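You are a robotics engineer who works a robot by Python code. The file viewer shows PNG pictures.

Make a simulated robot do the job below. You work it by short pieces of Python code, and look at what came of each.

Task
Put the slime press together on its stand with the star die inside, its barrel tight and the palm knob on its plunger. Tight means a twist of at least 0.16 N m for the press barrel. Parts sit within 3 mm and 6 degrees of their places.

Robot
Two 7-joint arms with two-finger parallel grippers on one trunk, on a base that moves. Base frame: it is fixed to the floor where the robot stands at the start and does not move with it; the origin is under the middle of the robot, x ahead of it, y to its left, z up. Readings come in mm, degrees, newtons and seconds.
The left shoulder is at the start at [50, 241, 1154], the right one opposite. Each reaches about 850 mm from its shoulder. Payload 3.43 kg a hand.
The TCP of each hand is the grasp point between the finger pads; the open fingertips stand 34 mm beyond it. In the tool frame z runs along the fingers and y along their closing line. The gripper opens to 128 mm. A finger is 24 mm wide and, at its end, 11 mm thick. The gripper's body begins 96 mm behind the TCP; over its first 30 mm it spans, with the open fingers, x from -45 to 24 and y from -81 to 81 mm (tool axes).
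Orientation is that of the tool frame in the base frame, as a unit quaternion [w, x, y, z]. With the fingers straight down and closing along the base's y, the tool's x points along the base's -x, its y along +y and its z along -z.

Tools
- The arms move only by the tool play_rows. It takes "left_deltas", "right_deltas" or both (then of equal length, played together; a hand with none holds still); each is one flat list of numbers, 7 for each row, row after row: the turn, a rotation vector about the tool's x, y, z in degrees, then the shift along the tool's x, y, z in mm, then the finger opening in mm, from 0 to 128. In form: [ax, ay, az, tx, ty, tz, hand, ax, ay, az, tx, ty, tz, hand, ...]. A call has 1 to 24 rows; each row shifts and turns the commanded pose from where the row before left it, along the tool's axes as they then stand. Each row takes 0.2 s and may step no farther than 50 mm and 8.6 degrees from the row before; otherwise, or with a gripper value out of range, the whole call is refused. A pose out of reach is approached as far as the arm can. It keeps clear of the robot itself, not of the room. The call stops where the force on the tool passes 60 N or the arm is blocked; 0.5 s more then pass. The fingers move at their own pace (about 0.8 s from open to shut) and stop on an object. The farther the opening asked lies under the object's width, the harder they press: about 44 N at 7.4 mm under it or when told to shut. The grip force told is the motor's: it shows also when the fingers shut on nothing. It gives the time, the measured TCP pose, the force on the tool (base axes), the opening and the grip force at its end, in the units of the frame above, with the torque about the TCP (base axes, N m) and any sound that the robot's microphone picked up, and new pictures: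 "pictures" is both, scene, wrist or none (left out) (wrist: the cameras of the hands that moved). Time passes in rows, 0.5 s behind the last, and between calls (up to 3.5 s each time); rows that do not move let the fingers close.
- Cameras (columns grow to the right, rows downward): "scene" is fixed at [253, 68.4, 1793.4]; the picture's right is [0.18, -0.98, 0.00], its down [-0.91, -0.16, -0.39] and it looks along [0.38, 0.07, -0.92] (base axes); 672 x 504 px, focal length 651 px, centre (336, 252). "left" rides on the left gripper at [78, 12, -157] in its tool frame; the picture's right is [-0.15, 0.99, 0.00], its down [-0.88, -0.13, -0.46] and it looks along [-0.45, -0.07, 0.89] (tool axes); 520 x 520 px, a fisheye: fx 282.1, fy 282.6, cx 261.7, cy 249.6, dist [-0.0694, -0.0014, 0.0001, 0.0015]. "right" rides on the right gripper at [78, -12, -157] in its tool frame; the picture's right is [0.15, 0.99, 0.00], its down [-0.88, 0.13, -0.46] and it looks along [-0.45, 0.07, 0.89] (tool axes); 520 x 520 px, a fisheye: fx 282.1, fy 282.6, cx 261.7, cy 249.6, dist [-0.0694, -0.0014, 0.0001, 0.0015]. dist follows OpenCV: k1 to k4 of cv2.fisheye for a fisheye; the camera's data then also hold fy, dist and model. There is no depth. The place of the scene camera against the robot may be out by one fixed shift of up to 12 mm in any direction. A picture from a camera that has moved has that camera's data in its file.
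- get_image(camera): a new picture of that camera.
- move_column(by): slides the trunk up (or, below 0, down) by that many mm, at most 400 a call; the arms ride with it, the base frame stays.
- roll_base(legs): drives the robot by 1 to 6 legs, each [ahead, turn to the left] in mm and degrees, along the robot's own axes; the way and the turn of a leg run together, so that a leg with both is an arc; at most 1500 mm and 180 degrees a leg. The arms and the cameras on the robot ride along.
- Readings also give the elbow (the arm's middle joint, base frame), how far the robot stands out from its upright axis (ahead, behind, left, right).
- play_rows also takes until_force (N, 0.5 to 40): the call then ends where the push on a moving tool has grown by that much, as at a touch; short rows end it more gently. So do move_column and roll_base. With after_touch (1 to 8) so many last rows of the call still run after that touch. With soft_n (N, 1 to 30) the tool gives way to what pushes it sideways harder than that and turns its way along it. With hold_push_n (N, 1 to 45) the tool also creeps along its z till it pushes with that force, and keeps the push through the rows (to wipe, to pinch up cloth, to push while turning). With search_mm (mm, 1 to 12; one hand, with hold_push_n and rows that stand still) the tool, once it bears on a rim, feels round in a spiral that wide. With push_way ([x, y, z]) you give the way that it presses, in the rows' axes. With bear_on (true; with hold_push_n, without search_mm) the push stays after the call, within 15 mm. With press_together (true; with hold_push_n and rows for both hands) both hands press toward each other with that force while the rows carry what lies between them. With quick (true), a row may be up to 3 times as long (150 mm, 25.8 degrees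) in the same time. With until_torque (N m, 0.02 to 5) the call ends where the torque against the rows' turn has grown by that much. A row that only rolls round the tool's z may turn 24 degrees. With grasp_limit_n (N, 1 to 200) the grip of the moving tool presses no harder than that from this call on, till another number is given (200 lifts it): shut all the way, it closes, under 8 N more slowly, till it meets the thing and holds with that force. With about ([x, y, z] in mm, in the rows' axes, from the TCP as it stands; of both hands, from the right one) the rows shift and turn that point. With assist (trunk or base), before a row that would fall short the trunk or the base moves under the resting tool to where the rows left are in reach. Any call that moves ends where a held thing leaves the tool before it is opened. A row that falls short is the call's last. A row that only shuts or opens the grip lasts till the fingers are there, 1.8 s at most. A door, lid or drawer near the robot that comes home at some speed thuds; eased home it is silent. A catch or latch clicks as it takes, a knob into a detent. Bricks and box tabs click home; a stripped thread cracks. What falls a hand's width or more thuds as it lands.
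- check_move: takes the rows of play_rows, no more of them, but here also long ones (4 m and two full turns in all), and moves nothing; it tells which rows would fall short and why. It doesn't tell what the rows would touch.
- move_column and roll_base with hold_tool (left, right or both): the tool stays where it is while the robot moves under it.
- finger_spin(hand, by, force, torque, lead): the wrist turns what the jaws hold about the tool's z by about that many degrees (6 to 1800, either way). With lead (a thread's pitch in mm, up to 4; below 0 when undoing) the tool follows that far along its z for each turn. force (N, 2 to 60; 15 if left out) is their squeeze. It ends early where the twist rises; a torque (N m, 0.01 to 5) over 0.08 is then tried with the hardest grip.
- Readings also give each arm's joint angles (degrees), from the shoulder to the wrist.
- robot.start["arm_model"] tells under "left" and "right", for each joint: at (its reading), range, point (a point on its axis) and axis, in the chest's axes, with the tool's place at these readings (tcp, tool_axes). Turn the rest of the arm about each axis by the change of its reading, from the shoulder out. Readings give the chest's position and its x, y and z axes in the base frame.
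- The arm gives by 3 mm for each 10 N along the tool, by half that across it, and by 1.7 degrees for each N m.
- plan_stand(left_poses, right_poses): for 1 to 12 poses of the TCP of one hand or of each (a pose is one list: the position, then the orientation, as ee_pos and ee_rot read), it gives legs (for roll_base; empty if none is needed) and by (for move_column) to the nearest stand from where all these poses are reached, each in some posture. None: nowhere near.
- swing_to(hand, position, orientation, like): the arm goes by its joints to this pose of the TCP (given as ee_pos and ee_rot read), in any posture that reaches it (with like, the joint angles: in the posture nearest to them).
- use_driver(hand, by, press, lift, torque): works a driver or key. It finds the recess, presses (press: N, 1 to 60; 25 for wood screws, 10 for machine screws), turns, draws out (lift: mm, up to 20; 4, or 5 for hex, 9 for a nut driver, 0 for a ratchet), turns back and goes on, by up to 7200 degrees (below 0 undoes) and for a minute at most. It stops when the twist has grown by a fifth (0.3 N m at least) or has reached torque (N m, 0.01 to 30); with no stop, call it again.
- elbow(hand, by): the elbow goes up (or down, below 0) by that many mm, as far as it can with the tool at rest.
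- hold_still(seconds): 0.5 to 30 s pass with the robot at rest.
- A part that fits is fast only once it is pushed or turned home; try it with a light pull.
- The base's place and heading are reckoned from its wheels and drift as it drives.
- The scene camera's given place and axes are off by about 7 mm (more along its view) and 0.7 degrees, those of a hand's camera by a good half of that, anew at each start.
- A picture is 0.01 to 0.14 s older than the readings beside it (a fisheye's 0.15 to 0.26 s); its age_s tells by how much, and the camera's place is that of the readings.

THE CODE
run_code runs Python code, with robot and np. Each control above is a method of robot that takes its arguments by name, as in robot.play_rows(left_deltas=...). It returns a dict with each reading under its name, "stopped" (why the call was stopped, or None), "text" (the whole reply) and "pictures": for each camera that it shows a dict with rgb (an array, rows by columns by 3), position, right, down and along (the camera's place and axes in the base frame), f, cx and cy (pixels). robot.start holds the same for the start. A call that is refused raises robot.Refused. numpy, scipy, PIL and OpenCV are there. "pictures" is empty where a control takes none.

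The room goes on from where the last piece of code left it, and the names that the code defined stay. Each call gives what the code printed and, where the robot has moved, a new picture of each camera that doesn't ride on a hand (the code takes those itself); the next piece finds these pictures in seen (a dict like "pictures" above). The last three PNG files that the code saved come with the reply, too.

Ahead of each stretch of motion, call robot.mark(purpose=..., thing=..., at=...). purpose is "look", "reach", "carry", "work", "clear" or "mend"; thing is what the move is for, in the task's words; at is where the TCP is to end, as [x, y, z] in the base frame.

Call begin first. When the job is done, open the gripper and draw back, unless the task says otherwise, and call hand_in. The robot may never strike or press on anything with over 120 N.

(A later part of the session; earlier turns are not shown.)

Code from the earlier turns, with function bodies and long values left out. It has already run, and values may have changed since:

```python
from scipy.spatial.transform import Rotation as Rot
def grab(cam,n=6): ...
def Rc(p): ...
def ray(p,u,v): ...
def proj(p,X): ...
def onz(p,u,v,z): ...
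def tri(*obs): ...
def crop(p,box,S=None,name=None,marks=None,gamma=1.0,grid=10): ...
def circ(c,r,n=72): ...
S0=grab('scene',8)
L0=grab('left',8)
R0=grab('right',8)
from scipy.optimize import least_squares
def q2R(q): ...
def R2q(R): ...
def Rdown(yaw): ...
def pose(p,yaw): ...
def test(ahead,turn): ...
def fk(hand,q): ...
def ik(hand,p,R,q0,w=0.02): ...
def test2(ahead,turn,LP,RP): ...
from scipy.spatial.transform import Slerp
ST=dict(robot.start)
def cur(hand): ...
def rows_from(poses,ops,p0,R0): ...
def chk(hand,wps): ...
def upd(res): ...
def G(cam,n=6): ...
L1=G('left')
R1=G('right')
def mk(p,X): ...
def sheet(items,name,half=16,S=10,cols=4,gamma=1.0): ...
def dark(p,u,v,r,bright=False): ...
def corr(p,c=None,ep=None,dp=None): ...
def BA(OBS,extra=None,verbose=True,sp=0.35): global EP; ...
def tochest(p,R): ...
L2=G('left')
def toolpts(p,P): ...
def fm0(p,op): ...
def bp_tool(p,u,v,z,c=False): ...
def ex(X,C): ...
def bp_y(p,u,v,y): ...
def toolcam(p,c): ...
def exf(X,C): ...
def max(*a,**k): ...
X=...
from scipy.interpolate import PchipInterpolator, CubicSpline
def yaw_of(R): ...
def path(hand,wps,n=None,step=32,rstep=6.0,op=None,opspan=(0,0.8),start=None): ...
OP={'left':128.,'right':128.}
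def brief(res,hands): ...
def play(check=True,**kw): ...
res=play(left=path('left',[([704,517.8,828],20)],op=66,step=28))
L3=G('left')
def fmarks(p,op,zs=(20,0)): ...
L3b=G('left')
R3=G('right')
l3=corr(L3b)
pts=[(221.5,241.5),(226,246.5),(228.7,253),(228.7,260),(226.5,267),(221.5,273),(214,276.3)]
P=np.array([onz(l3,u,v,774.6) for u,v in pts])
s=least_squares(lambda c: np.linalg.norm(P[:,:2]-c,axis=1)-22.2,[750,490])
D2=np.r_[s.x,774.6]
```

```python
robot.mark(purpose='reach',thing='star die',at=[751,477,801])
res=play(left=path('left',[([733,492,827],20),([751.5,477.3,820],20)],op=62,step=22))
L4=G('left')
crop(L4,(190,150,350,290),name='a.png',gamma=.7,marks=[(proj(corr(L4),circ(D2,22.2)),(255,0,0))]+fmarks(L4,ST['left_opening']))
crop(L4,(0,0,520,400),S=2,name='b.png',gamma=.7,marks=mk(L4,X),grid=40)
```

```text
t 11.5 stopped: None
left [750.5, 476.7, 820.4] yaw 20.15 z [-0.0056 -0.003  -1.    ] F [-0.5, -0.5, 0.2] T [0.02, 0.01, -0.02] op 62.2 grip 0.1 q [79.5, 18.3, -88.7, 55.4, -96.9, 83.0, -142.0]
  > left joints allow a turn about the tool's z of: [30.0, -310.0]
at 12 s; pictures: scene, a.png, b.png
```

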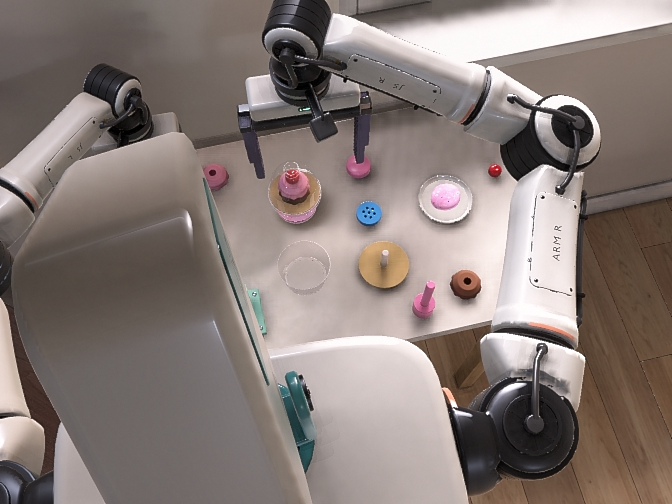

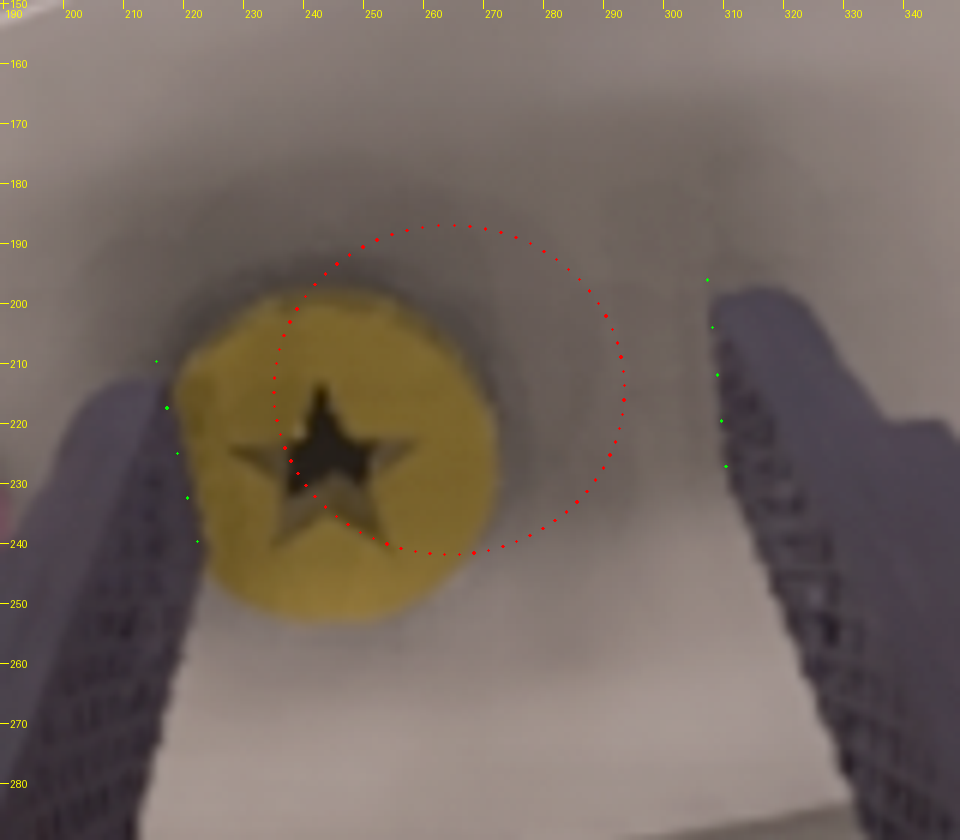

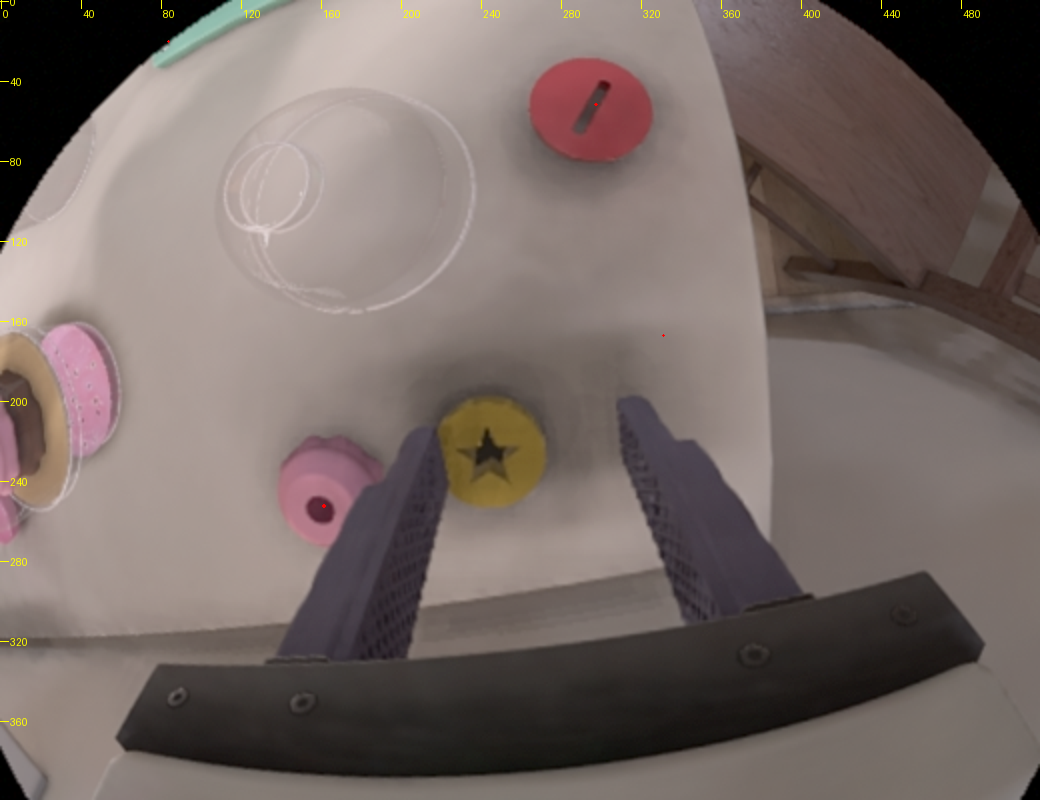

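```python
for p in (L1,L2,L3,L3b,L4,R1,R3): print(p['cam'],(p['R'].T@(p['position']-p['tcp'])).round(2),(p['R'].T@Rc(p)).T.round(4).tolist())
for p,h in ((L0,'left'),(R0,'right')):
    Rr=q2R(robot.start[h+'_ee_rot']); print(h,(Rr.T@(p['position']-robot.start[h+'_ee_pos'])).round(2),(Rr.T@Rc(p)).T.round(4).tolist())
for i in range(3):
    r_=robot.get_image(camera='left'); p=r_['pictures']['left']; p['cam']='left'
    print(r_['text'],r_['taken'],p['position'],p['along'],dark(p,243.5,225,9)[1:])
```

```text
left [  78.21   11.69 -156.3 ] [[-0.1442, 0.9895, -0.0003], [-0.8807, -0.1285, -0.456], [-0.4513, -0.0655, 0.89]]
left [  77.87   11.84 -156.3 ] [[-0.1435, 0.9897, 0.0025], [-0.8821, -0.1267, -0.4538], [-0.4488, -0.0673, 0.8911]]
left [  77.94   14.11 -156.92] [[-0.146, 0.9893, -0.0014], [-0.8808, -0.1307, -0.4551], [-0.4504, -0.0652, 0.8905]]
left [  77.94   14.11 -156.92] [[-0.146, 0.9893, -0.0014], [-0.8808, -0.1307, -0.4551], [-0.4504, -0.0652, 0.8905]]
left [  76.17   11.79 -156.24] [[-0.1456, 0.9893, -0.0009], [-0.8806, -0.13, -0.4556], [-0.4509, -0.0656, 0.8902]]
right [  77.36  -10.69 -156.5 ] [[0.1466, 0.9892, -0.0009], [-0.8812, 0.1302, -0.4544], [-0.4494, 0.0674, 0.8908]]
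right [  77.32  -10.59 -156.6 ] [[0.1459, 0.9893, -0.001], [-0.8813, 0.1295, -0.4544], [-0.4495, 0.0672, 0.8908]]
left [  76.81   12.23 -156.38] [[-0.143, 0.9897, -0.0015], [-0.8817, -0.1281, -0.454], [-0.4496, -0.0636, 0.891]]
right [  77.2   -9.7 -155.7] [[0.1468, 0.9892, -0.0006], [-0.8805, 0.1304, -0.4557], [-0.4507, 0.0674, 0.8901]]
taken  [675.8 462.  977.1] [ 0.4409  0.0911 -0.8929] (np.float64(243.81), np.float64(225.14))
taken  [675.8 462.  977.1] [ 0.4409  0.0911 -0.8929] (np.float64(243.77), np.float64(225.15))
taken  [675.8 462.  977.1] [ 0.4409  0.0911 -0.8929] (np.float64(243.81), np.float64(225.14))
at 12 s; pictures: none, as the robot has not moved
```

```python
res=upd(robot.hold_still(seconds=0.5)); brief(res,['left','right'])
L5=G('left'); p=L5
print(p['position'],p['along'],(p['R'].T@(p['position']-p['tcp'])).round(2),dark(p,243.5,225,9)[1:])
crop(L5,(200,185,290,265),name='a.png',gamma=.7)
```

```text
t 12.0 stopped: None
left [750.3, 476.9, 820.5] yaw 20.28 z [-3.9e-03 -7.0e-04 -1.0e+00] F [0.3, -0.1, 0.3] T [0.04, -0.01, 0.0] op 62.2 grip 0.1 q [79.5, 18.5, -88.7, 55.6, -96.9, 82.9, -141.9]
right [715.2, 197.0, 1033.8] yaw 19.58 z [ 0.  0. -1.] F [0.1, -0.1, -0.1] T [0.0, -0.01, 0.03] op 128.0 grip 0.0 q [93.7, 24.8, -73.7, 91.3, -86.0, 107.7, -112.4]
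[675.4 462.2 977. ] [ 0.4425  0.0913 -0.8921] [  75.97   12.28 -156.19] (np.float64(246.22), np.float64(224.36))
at 12 s; pictures: scene, a.png
```

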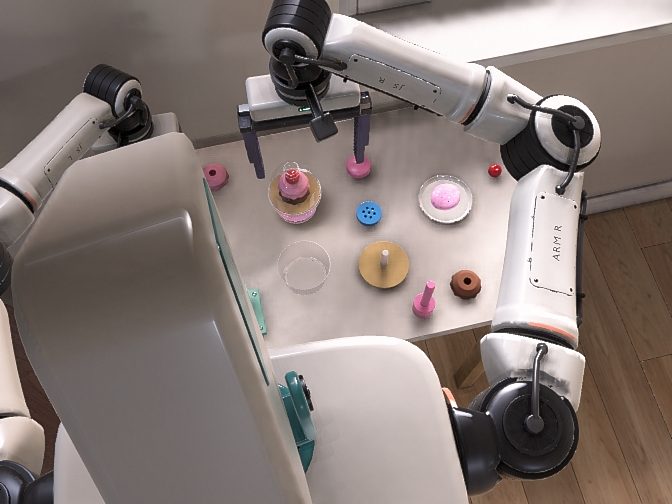

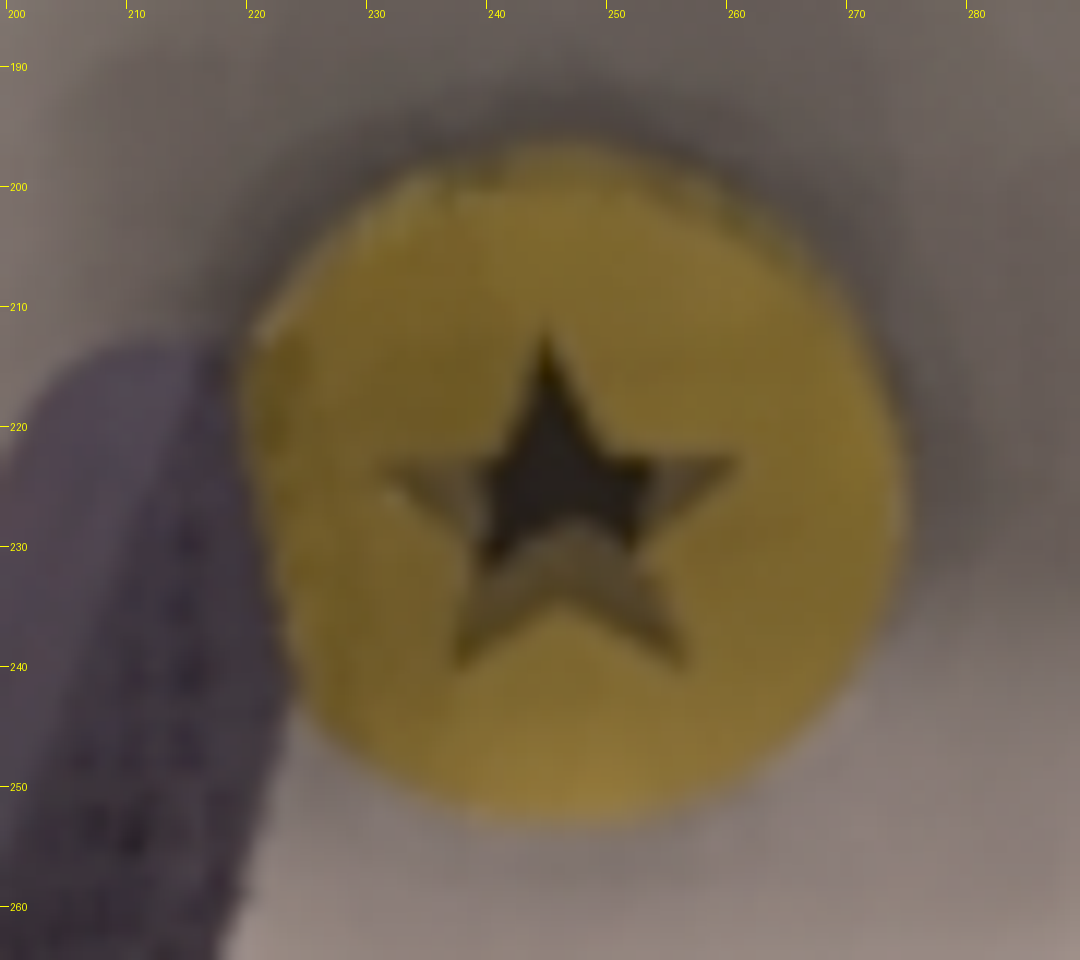

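```python
def fix(p):
    """copy of picture with the camera pose taken from the TCP reading and the fixed mount"""
    q=dict(p); pos,Rm=MOUNT[p['cam']]; q['position']=p['tcp']+p['R']@pos; q['right'],q['down'],q['along']=(p['R']@Rm).T; return q
def meanR(Rs): return Rot.from_matrix(np.array(Rs)).mean().as_matrix()
L0['tcp'],L0['R']=np.array(robot.start['left_ee_pos']),q2R(robot.start['left_ee_rot']); R0['tcp'],R0['R']=np.array(robot.start['right_ee_pos']),q2R(robot.start['right_ee_rot'])
MOUNT={'left':(np.array([77.6,12,-156.5]),meanR([p['R'].T@Rc(p) for p in (L0,L1,L2,L3,L4,L5)])),'right':(np.array([77.6,-12,-156.5]),meanR([p['R'].T@Rc(p) for p in (R0,R1,R3)]))}
for p in (L3b,L4,L5):
    out=[]
    for n,r_ in (('red',17),('pinkh',9.5)):
        uv=proj(corr(p),X[n])[0]; d=np.array(dark(p,*uv,r_)[1:]); out.append((n,d.round(1),(d-uv).round(1),(d-proj(corr(fix(p)),X[n])[0]).round(1)))
    print(out)
```

```text
[('red', array([227.3,  99.4]), array([ 2.5, -1.4]), array([-0.6, -0.4])), ('pinkh', array([124.7, 285.2]), array([1.2, 0.9]), array([-0.3,  1.3]))]
[('red', array([296.3,  51.7]), array([-1.2, -0. ]), array([-1.5, -2. ])), ('pinkh', array([159.8, 254.5]), array([-1.7,  2.1]), array([-2.2,  0.6]))]
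[('red', array([298.9,  50.6]), array([ 1.6, -1. ]), array([ 1.1, -3.2])), ('pinkh', array([161.2, 254.3]), array([-0.1,  1.9]), array([-0.4,  0.5]))]
at 12 s; pictures: none, as the robot has not moved
```

```python
from scipy.ndimage import map_coordinates, gaussian_filter
def edges(p,q,c,r,arcs,feat,sign,w=3.0,n=120):
    """sub-pixel edge points near the projected horizontal circle (c,r). feat: image->scalar; sign=+1: value higher inside"""
    g=gaussian_filter(feat(p['rgb'].astype(float)),0.5); a=np.linspace(0,2*np.pi,n,endpoint=False)
    U=proj(q,circ(c,r,n)); cc=proj(q,c)[0]; Tn=np.roll(U,-1,0)-np.roll(U,1,0); N=np.c_[Tn[:,1],-Tn[:,0]]; N/=np.linalg.norm(N,axis=1)[:,None]
    N*=np.sign(((U-cc)*N).sum(1))[:,None]; out=[]; t=np.arange(-w,w+.01,.1)
    for u,nn in zip(U,N):
        ia=np.degrees(np.arctan2(*(u-cc)[::-1]))%360   # image angle: 0 right, 90 down
        if not any(((ia-a0)%360)<=((a1-a0)%360 or 360) for a0,a1 in arcs): continue
        pr=map_coordinates(g,[u[1]+t*nn[1],u[0]+t*nn[0]],order=3); d=np.gradient(pr); d=np.abs(d) if sign==0 else -sign*d; k=d.argmax()
        if 0<k<len(t)-1: out.append(u+t[k]*nn)
    return np.array(out)
def fitc(q,E,c,r,free='xy'):
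    c=np.array(c,float); idx=['xyzr'.index(k) for k in free]; x0=np.r_[c,r]
    rs=[ray(q,*e) for e in E]; o=rs[0][0]; D=np.array([d for _,d in rs])
    def f(y):
        x=x0.copy(); x[idx]=y; P=o+D*((x[2]-o[2])/D[:,2])[:,None]; return np.linalg.norm(P[:,:2]-x[:2],axis=1)-x[3]
    s=least_squares(f,x0[idx],loss='soft_l1',f_scale=.25); x=x0.copy(); x[idx]=s.x; return x[:3],x[3],float(np.median(np.abs(s.fun)))
yel=lambda a:(a[...,0]+a[...,1])/2-a[...,2]
q=corr(fix(L5)); c=onz(q,246.2,227.8,774.6); print('star',c)
E=edges(L5,q,c,22.2,[(5,135)],yel,1); print(fitc(q,E,c,22.2,'xyr'),fitc(q,E,c,22.2,'xy'))
D3=c; print('in tool',L5['R'].T@(c-L5['tcp']), onz(corr(L5),246.2,227.8,774.6))
q2=corr(L2); c2=onz(q2,262.95,187.7,774.6); E2=edges(L2,q2,c2,22.2,[(350,190)],yel,1); print('L2',c2,fitc(q2,E2,c2,22.2,'xyr'))
crop(L5,(200,185,320,265),name='a.png',gamma=.7,marks=[(proj(q,circ(c,22.2)),(255,0,0)),(proj(q,circ(c-[0,0,7],22.2)),(0,255,255)),(E,(255,255,255))]+fmarks(fix(L5),62.2))
```

```text
star [762.31762039 465.3824647  774.6       ]
(array([762.38047052, 465.22708729, 774.6       ]), np.float64(22.012013728297635), 0.08746875672331278) (array([762.19687131, 465.10379726, 774.6       ]), np.float64(22.2), 0.07184574281161815)
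in tool [ -7.46088402 -15.00149543  45.86040954] [763.79338444 465.72295898 774.6       ]
L2 [703.68272633 517.54495497 774.6       ] (array([704.56124794, 517.6020336 , 774.6       ]), np.float64(22.057399868825588), 0.09905563229520808)
at 12 s; pictures: a.png
```

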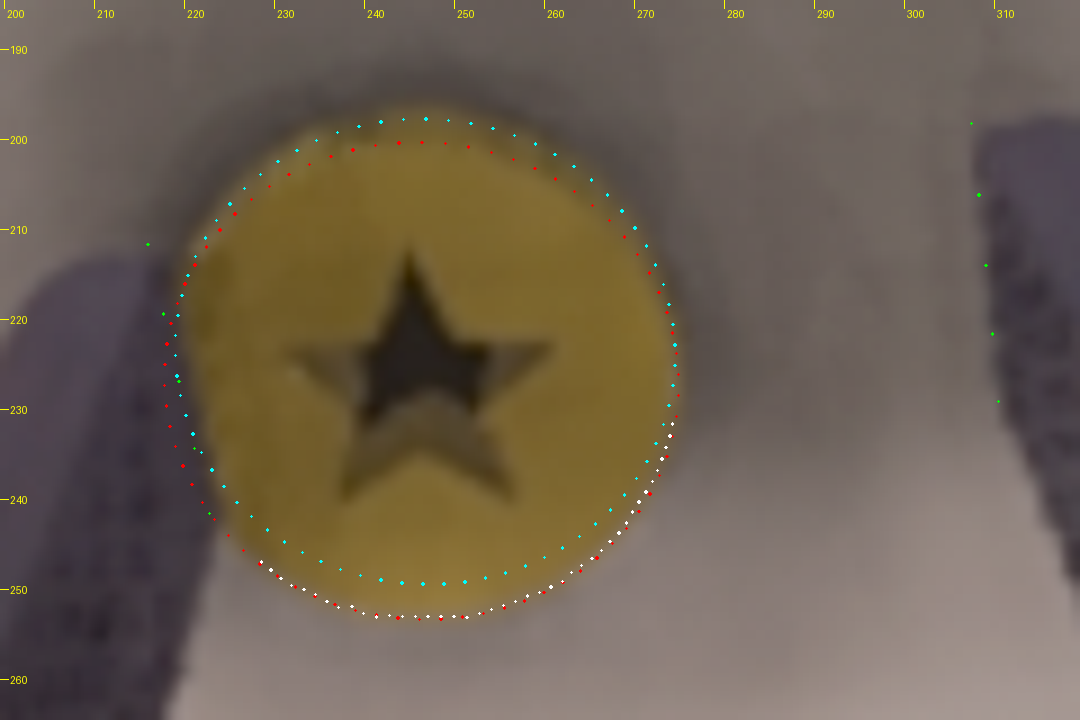

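```python
def still(pp,k=1,op=None):
    poses,ops,st=pp; return poses+[poses[-1]]*k,ops+[ops[-1] if op is None else op]*k,st
robot.mark(purpose='reach',thing='star die',at=[762,465,801])
res=play(left=still(path('left',[([761.6,466,816],20),([762.3,465.3,800.8],20)],op=55,step=8,opspan=(0.1,0.55))))
L6=G('left'); q=corr(fix(L6))
crop(L6,(170,170,350,290),name='a.png',gamma=.7,marks=[(proj(q,circ(D3,22)),(255,0,0))]+fmarks(fix(L6),ST['left_opening']))
```

```text
t 13.6 stopped: None
left [764.1, 464.5, 800.0] yaw 19.81 z [ 3.e-04 -2.e-03 -1.e+00] F [0.3, 0.2, 0.4] T [0.05, 0.0, 0.0] op 55.4 grip 0.1 q [77.9, 14.3, -89.2, 49.9, -97.6, 80.6, -143.8]
  > left joints allow a turn about the tool's z of: [20.0, -320.0]
at 14 s; pictures: scene, a.png
```

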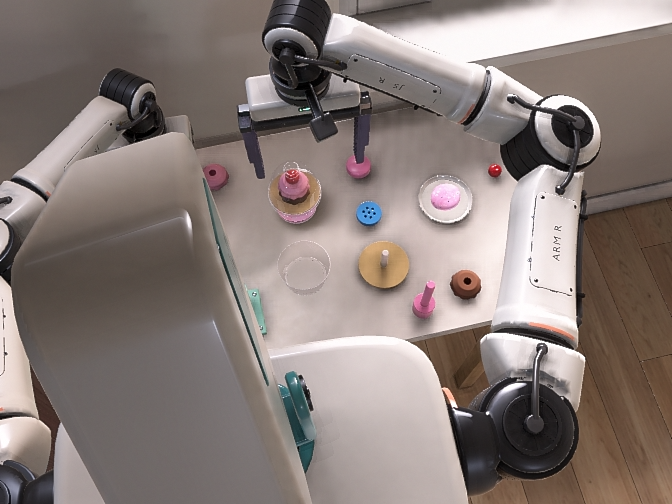

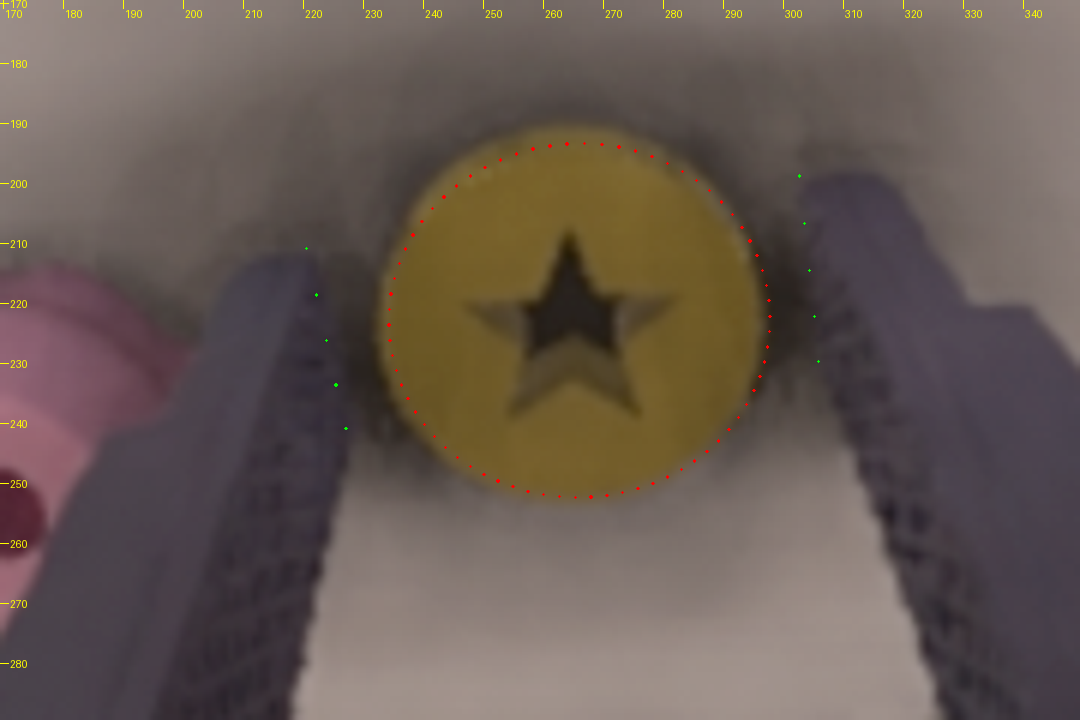

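```python
def grip(hand,op,k=2,**kw):
    res=upd(robot.play_rows(**{hand+'_deltas':[0,0,0,0,0,0,float(op)]*k},**kw)); OP[hand]=op; brief(res,[hand]); return res
robot.mark(purpose='reach',thing='star die',at=[764,465,800])
res=grip('left',36,1)
L7=G('left'); q=corr(fix(L7))
crop(L7,(170,170,350,290),name='a.png',gamma=.7,marks=[(proj(q,circ(D3,22)),(255,0,0))]+fmarks(fix(L7),ST['left_opening']))
```

```text
t 14.4 stopped: None
left [764.1, 464.6, 799.8] yaw 19.81 z [ 3.e-04 -2.e-03 -1.e+00] F [0.3, -0.3, -0.2] T [0.0, -0.01, 0.01] op 42.4 grip 34.4 q [77.8, 14.3, -89.2, 49.8, -97.6, 80.6, -143.8]
  > left joints allow a turn about the tool's z of: [20.0, -320.0]
at 14 s; pictures: scene, a.png
```

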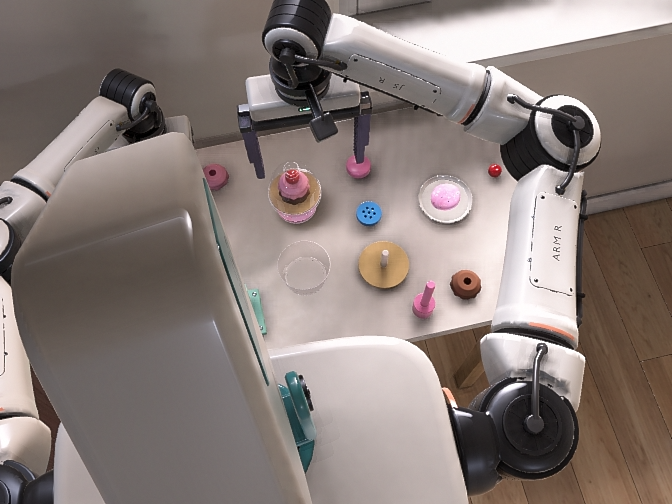

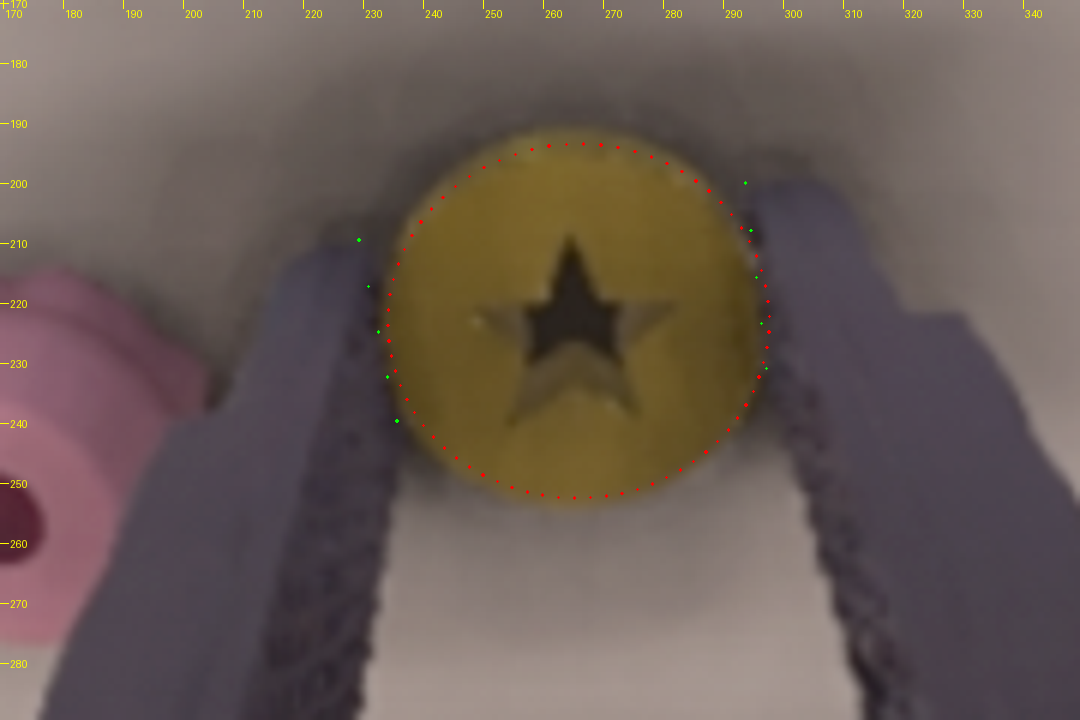

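```python
dome=tri((corr(L2),136.5,152),(corr(L3b),73,171.5),(corr(R1),396.5,218));print('dome top',dome)
assert dome[0][2]<850
robot.mark(purpose='carry',thing='star die',at=[537,319,867])
res=play(left=still(path('left',[([760,464,850],20),([720,448,912],20),([620,385,928],20),([538.5,319.5,912],20)],step=30)))
L8=G('left'); R8=G('right'); q=corr(fix(L8))
crop(L8,(170,130,350,290),name='a.png',gamma=.8,marks=[(proj(q,circ(X['neck'],24)),(255,0,0)),(proj(q,circ(X['neck'],18)),(255,0,0))]+fmarks(fix(L8),ST['left_opening']))
crop(R8,(380,60,500,180),name='b.png',gamma=.8)
```

```text
dome top (array([669.9, 395.4, 844.7]), [0.3, 0.5, 0.4])
t 17.5 stopped: None
left [538.4, 319.7, 912.4] yaw 20.15 z [-0.0016 -0.0023 -1.    ] F [-0.4, 0.1, 0.4] T [-0.01, 0.01, 0.0] op 42.4 grip 34.9 q [84.2, 29.8, -86.2, 121.7, -93.7, 93.4, -87.8]
  > left joints allow a turn about the tool's z of: [80.0, -260.0]
at 18 s; pictures: scene, a.png, b.png
```

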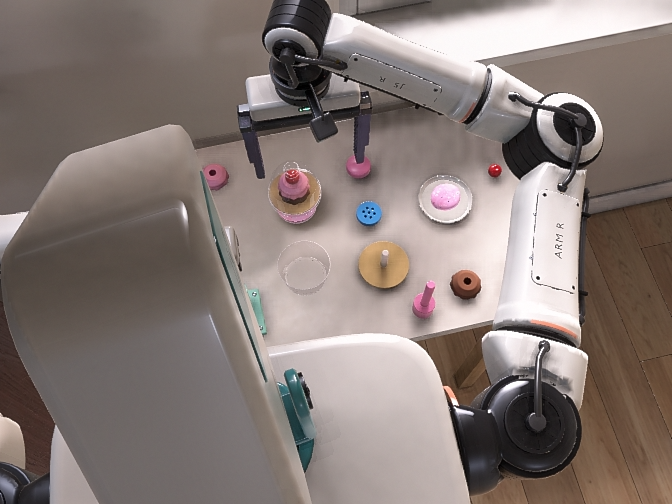

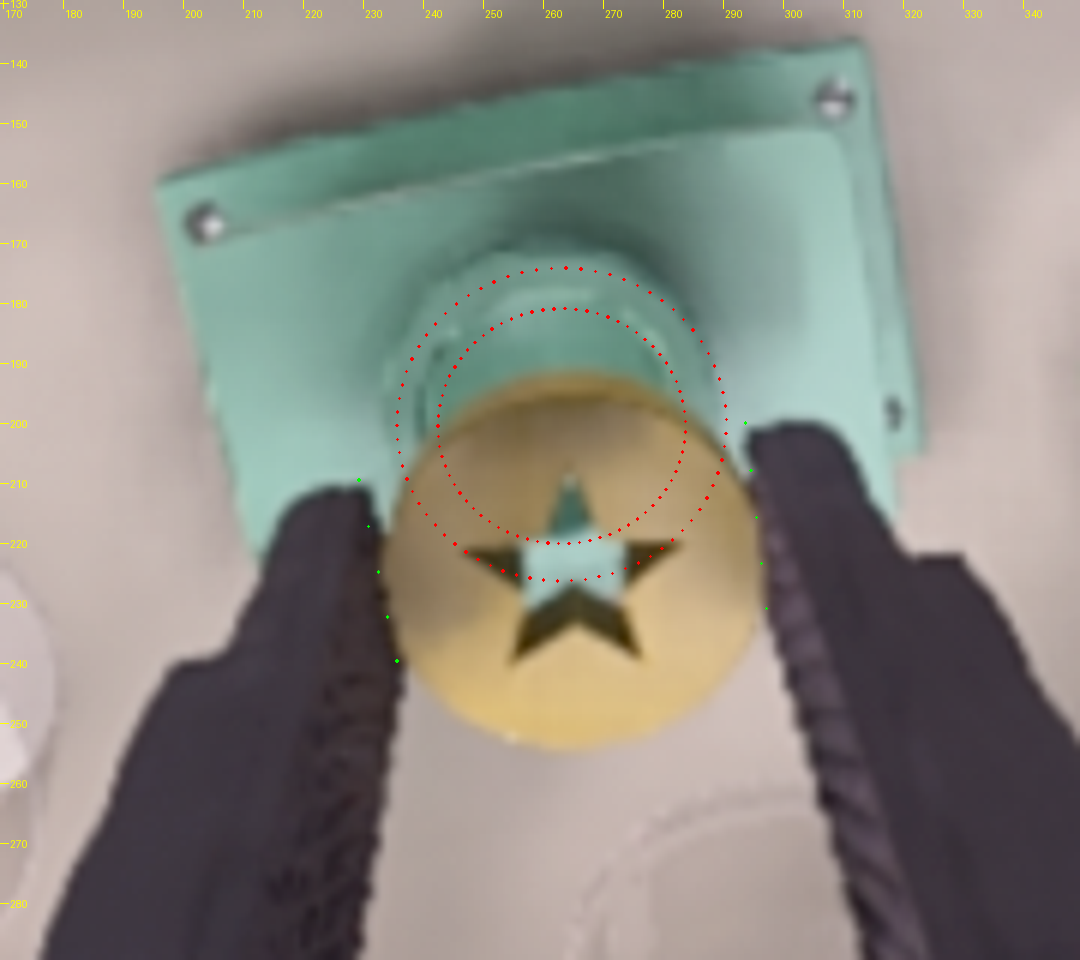

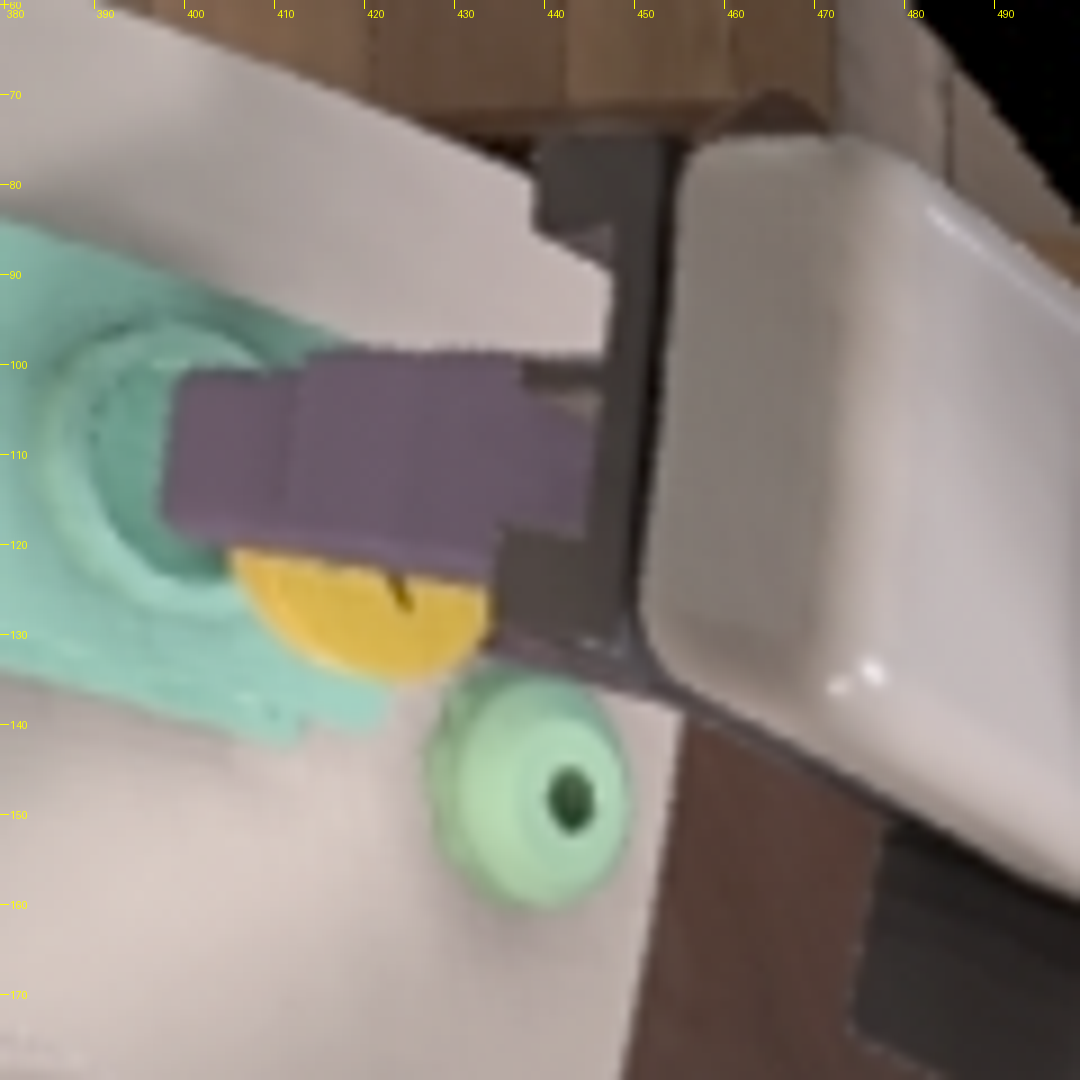

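```python
lum=lambda a:a.sum(2)/3
for p in (S0,L0,L1,L2,R0,R1):
    q=corr(p); E=edges(p,q,X['neck'],18,[(0,360)],lum,-1,w=2.0); c,r_,e=fitc(q,E,X['neck'],18,'xyr'); print(p['cam'],c.round(2),round(r_,2),round(e,2),len(E))
q=corr(fix(L8))
def enh(p,box,lo,hi,ch=1):
    a=p['rgb'].astype(float); g=np.clip((a[...,ch]-lo)/(hi-lo),0,1)*255; pp=dict(p); pp['rgb']=np.repeat(g[...,None],3,2).astype(np.uint8); return pp
crop(enh(L8,None,100,215),(225,160,305,240),name='a.png',S=13)
for n,uv in (('sNL',(308.3,146)),('sNR',(203.6,166.7))): print(n,onz(q,*uv,X[n][2])-X[n])
zd=L8['tcp'][2]-25.2
c=onz(q,264.8,225,zd); E=edges(L8,q,c,22,[(30,150)],yel,1); print('die',c,fitc(q,E,c,22,'xyr'),fitc(q,E,c,22,'xy'))
st=[(264.3,207.3),(283.6,220.3),(277,240),(254,240.7),(245.7,221.3)]; print('star',np.mean([onz(q,*s_,zd) for s_ in st],0))
crop(L8,(225,185,305,265),name='b.png',S=13,marks=[(st,(255,0,0)),(proj(q,circ(fitc(q,E,c,22,'xy')[0],22)),(0,0,255))])
```

```text
scene [537.02 319.23 832.25] 18.55 0.2 120
left [538.24 318.8  832.25] 18.14 0.26 120
left [537.39 318.54 832.25] 18.14 0.22 120
left [536.29 317.69 832.25] 18.13 0.22 120
right [537.57 320.8  832.25] 17.77 0.21 106
right [535.92 319.17 832.25] 18.4 0.21 120
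sNL [-2.34340775 -2.40133441  0.        ]
sNR [-2.05971419 -2.19993668  0.        ]
die [537.32905834 319.7803216  887.2       ] (array([537.61110299, 320.04114092, 887.2       ]), np.float64(22.360458876814743), 0.08726412528842076) (array([538.02719894, 320.12672097, 887.2       ]), np.float64(22.0), 0.10348339114590033)
star [538.12891948 320.04019005 887.2       ]
at 18 s; pictures: a.png, b.png
```

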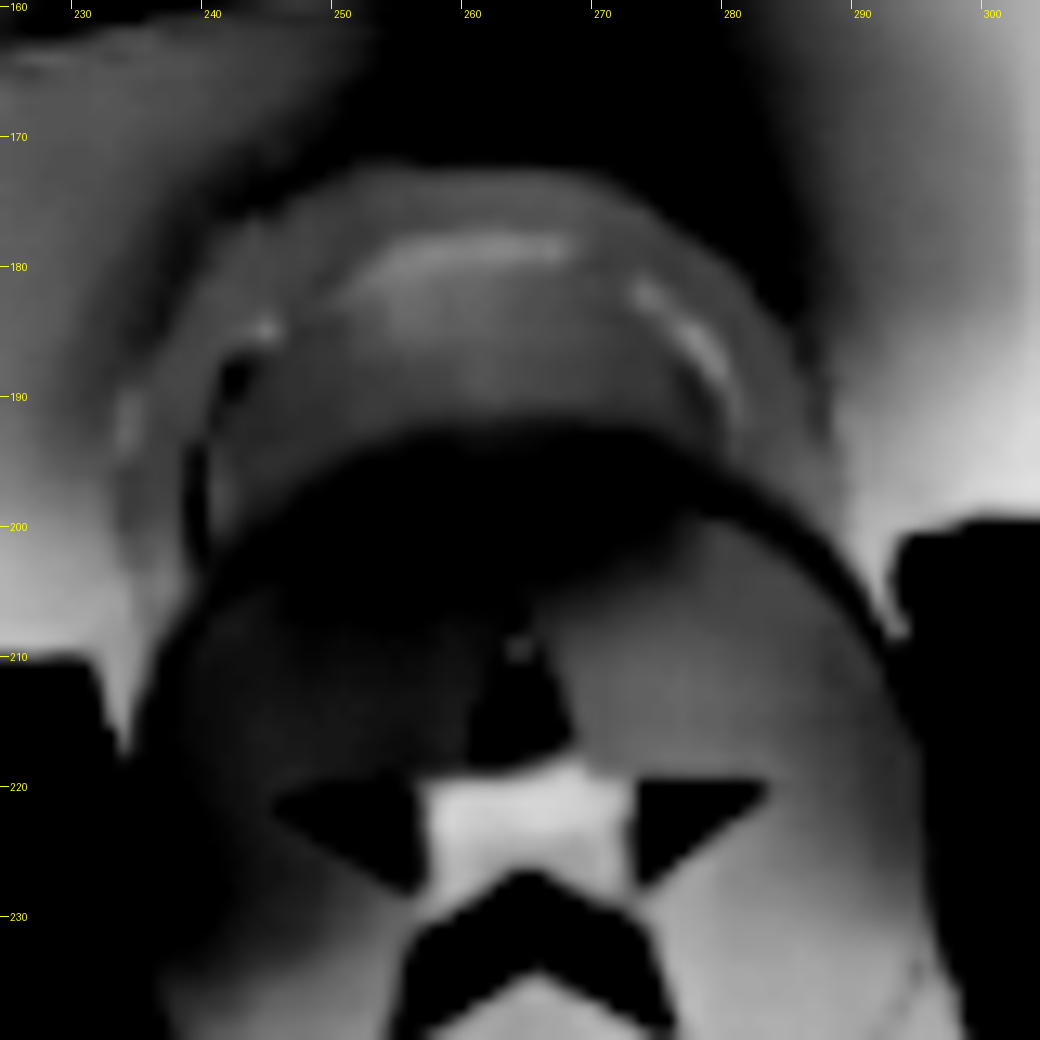

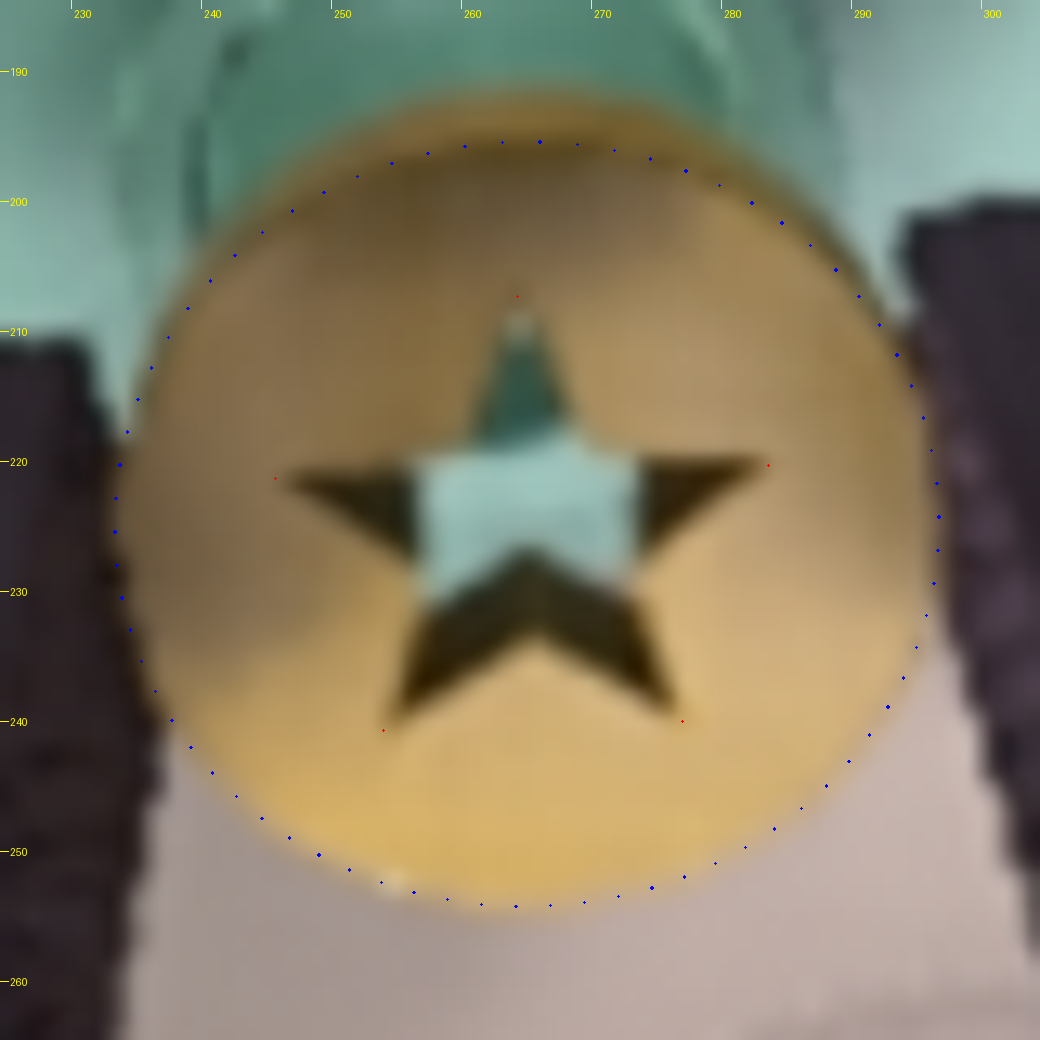

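```python
q=corr(fix(L8))
E=np.array([(262,218.8),(267,217.8),(261,178.7),(239.3,198),(281.2,191),(277.7,185.3),(244.8,184.8),(254,179.7)])
nk,r_,e=fitc(q,E,X['neck'],18.2,'xyr'); print(nk,r_,e)
dieT=L8['R'].T@(np.array([538.05,320.1,887.2])-L8['tcp']); print('die in tool',dieT)
off=Rdown(20)@dieT; tg=np.r_[nk[:2]-off[:2],875]; print(tg)
res=play(left=still(path('left',[(tg+[0.5,0.5,16],20),(tg,20)],step=14),2))
L9=G('left'); R9=G('right'); q=corr(fix(L9))
crop(L9,(170,130,350,290),name='a.png',gamma=.8,marks=[(proj(q,circ(nk,24.3)),(255,0,0)),(proj(q,[X['sNL']+[-2.2,-2.3,0],X['sNR']+[-2.2,-2.3,0]]),(255,0,0))])
crop(R9,(370,70,450,150),name='b.png',gamma=.8)
```

```text
[535.38658117 316.72296765 832.24821431] 18.67031166478629 0.2021883027524094
die in tool [ 0.13238401  0.53686979 25.19953859]
[535.69460173 316.26375307 875.        ]
t 19.0 stopped: None
left [535.2, 317.3, 874.4] yaw 19.81 z [ 0.0026  0.0086 -1.    ] F [0.7, -0.2, -0.9] T [0.0, 0.02, -0.02] op 42.4 grip 34.3 q [80.5, 29.3, -90.1, 121.6, -99.8, 90.8, -87.6]
  > left joints allow a turn about the tool's z of: [80.0, -260.0]
at 19 s; pictures: scene, a.png, b.png
```

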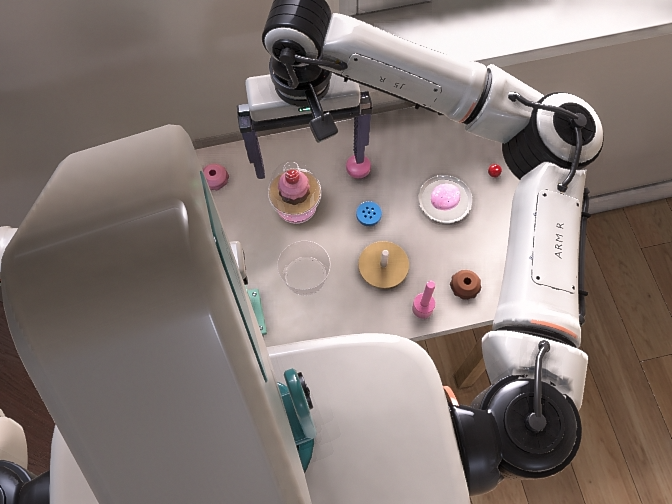

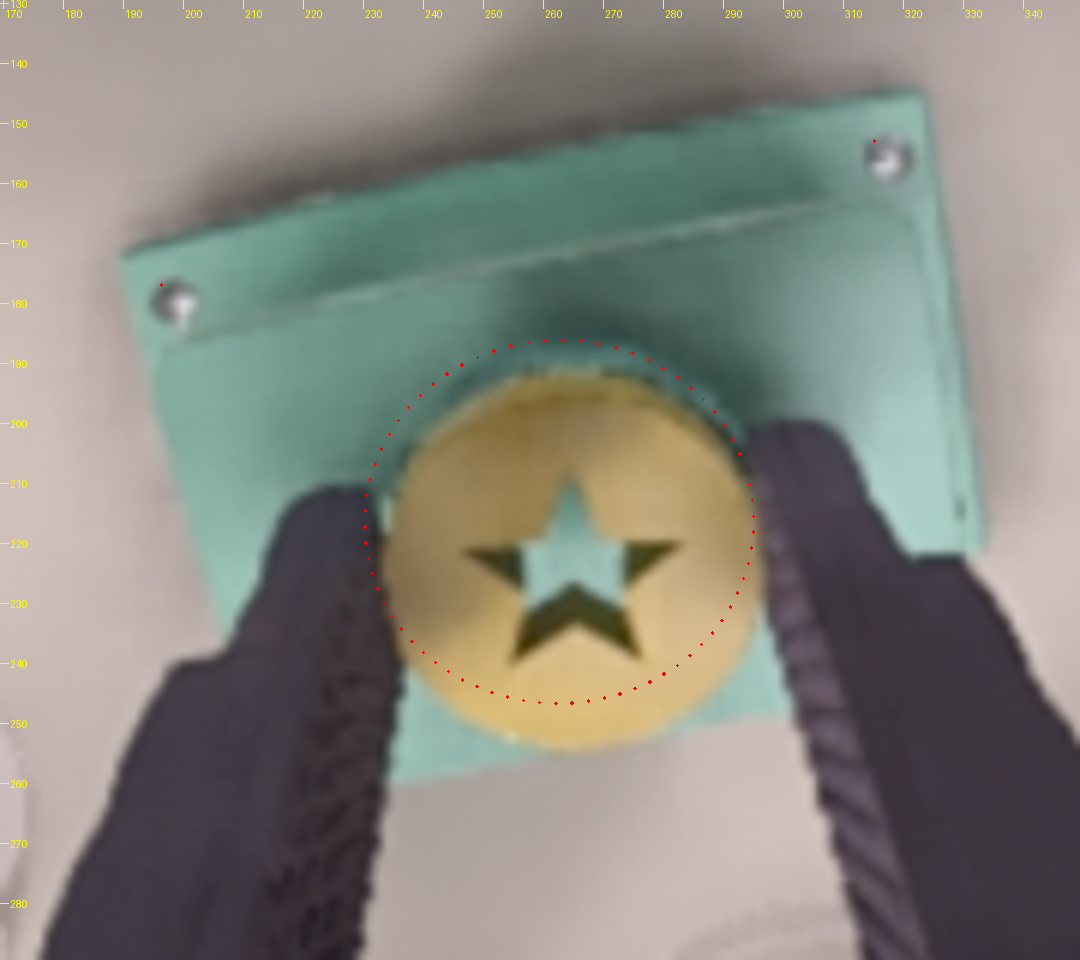

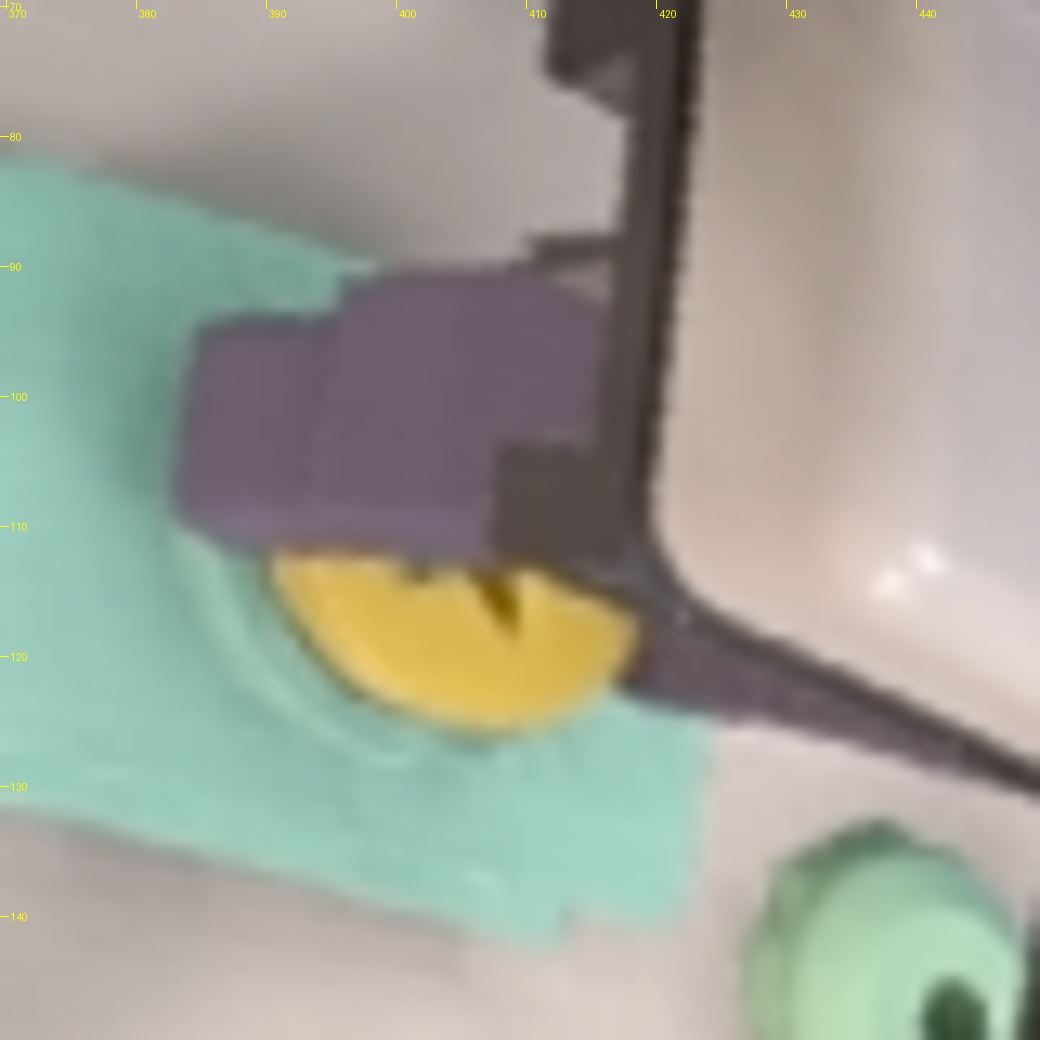

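```python
def rel(p,uvs,dieT):
    q=corr(fix(p)); sh=np.mean([onz(q,*uv,X[n][2])-X[n] for n,uv in uvs.items()],0); print([ (onz(q,*uv,X[n][2])-X[n]).round(2) for n,uv in uvs.items()])
    return X['neck']+sh, p['tcp']+p['R']@dieT
nk9,d9=rel(L9,{'sNL':(317.5,155.7),'sNR':(198.6,179.8)},dieT); print(nk9,d9,nk9-d9)
q=corr(fix(L9)); q0_=corr(L9); print('cam data vs reading',(L9['position']-fix(L9)['position']).round(2),(L8['position']-fix(L8)['position']).round(2))
crop(enh(L9,None,50,200),(225,170,305,230),name='a.png',S=13,marks=[(proj(q,circ(nk9,24.3)),(255,0,0)),(proj(q,circ(nk9-[0,0,10],24.3)),(0,255,0))])
sheet([(L9,317.5,155.7),(L9,198.6,179.8),(L8,308.3,146),(L8,203.6,166.7)],'b.png',half=10,S=14)
```

```text
[array([-0.15,  0.37,  0.  ]), array([0.26, 0.18, 0.  ])]
[536.9252013  319.18245694 832.24821431] [534.95812129 317.97616568 849.20462751] [  1.96708      1.20629126 -16.9564132 ]
cam data vs reading [-0.62  0.05  2.13] [-0.97 -0.3   1.54]
at 19 s; pictures: a.png, b.png
```

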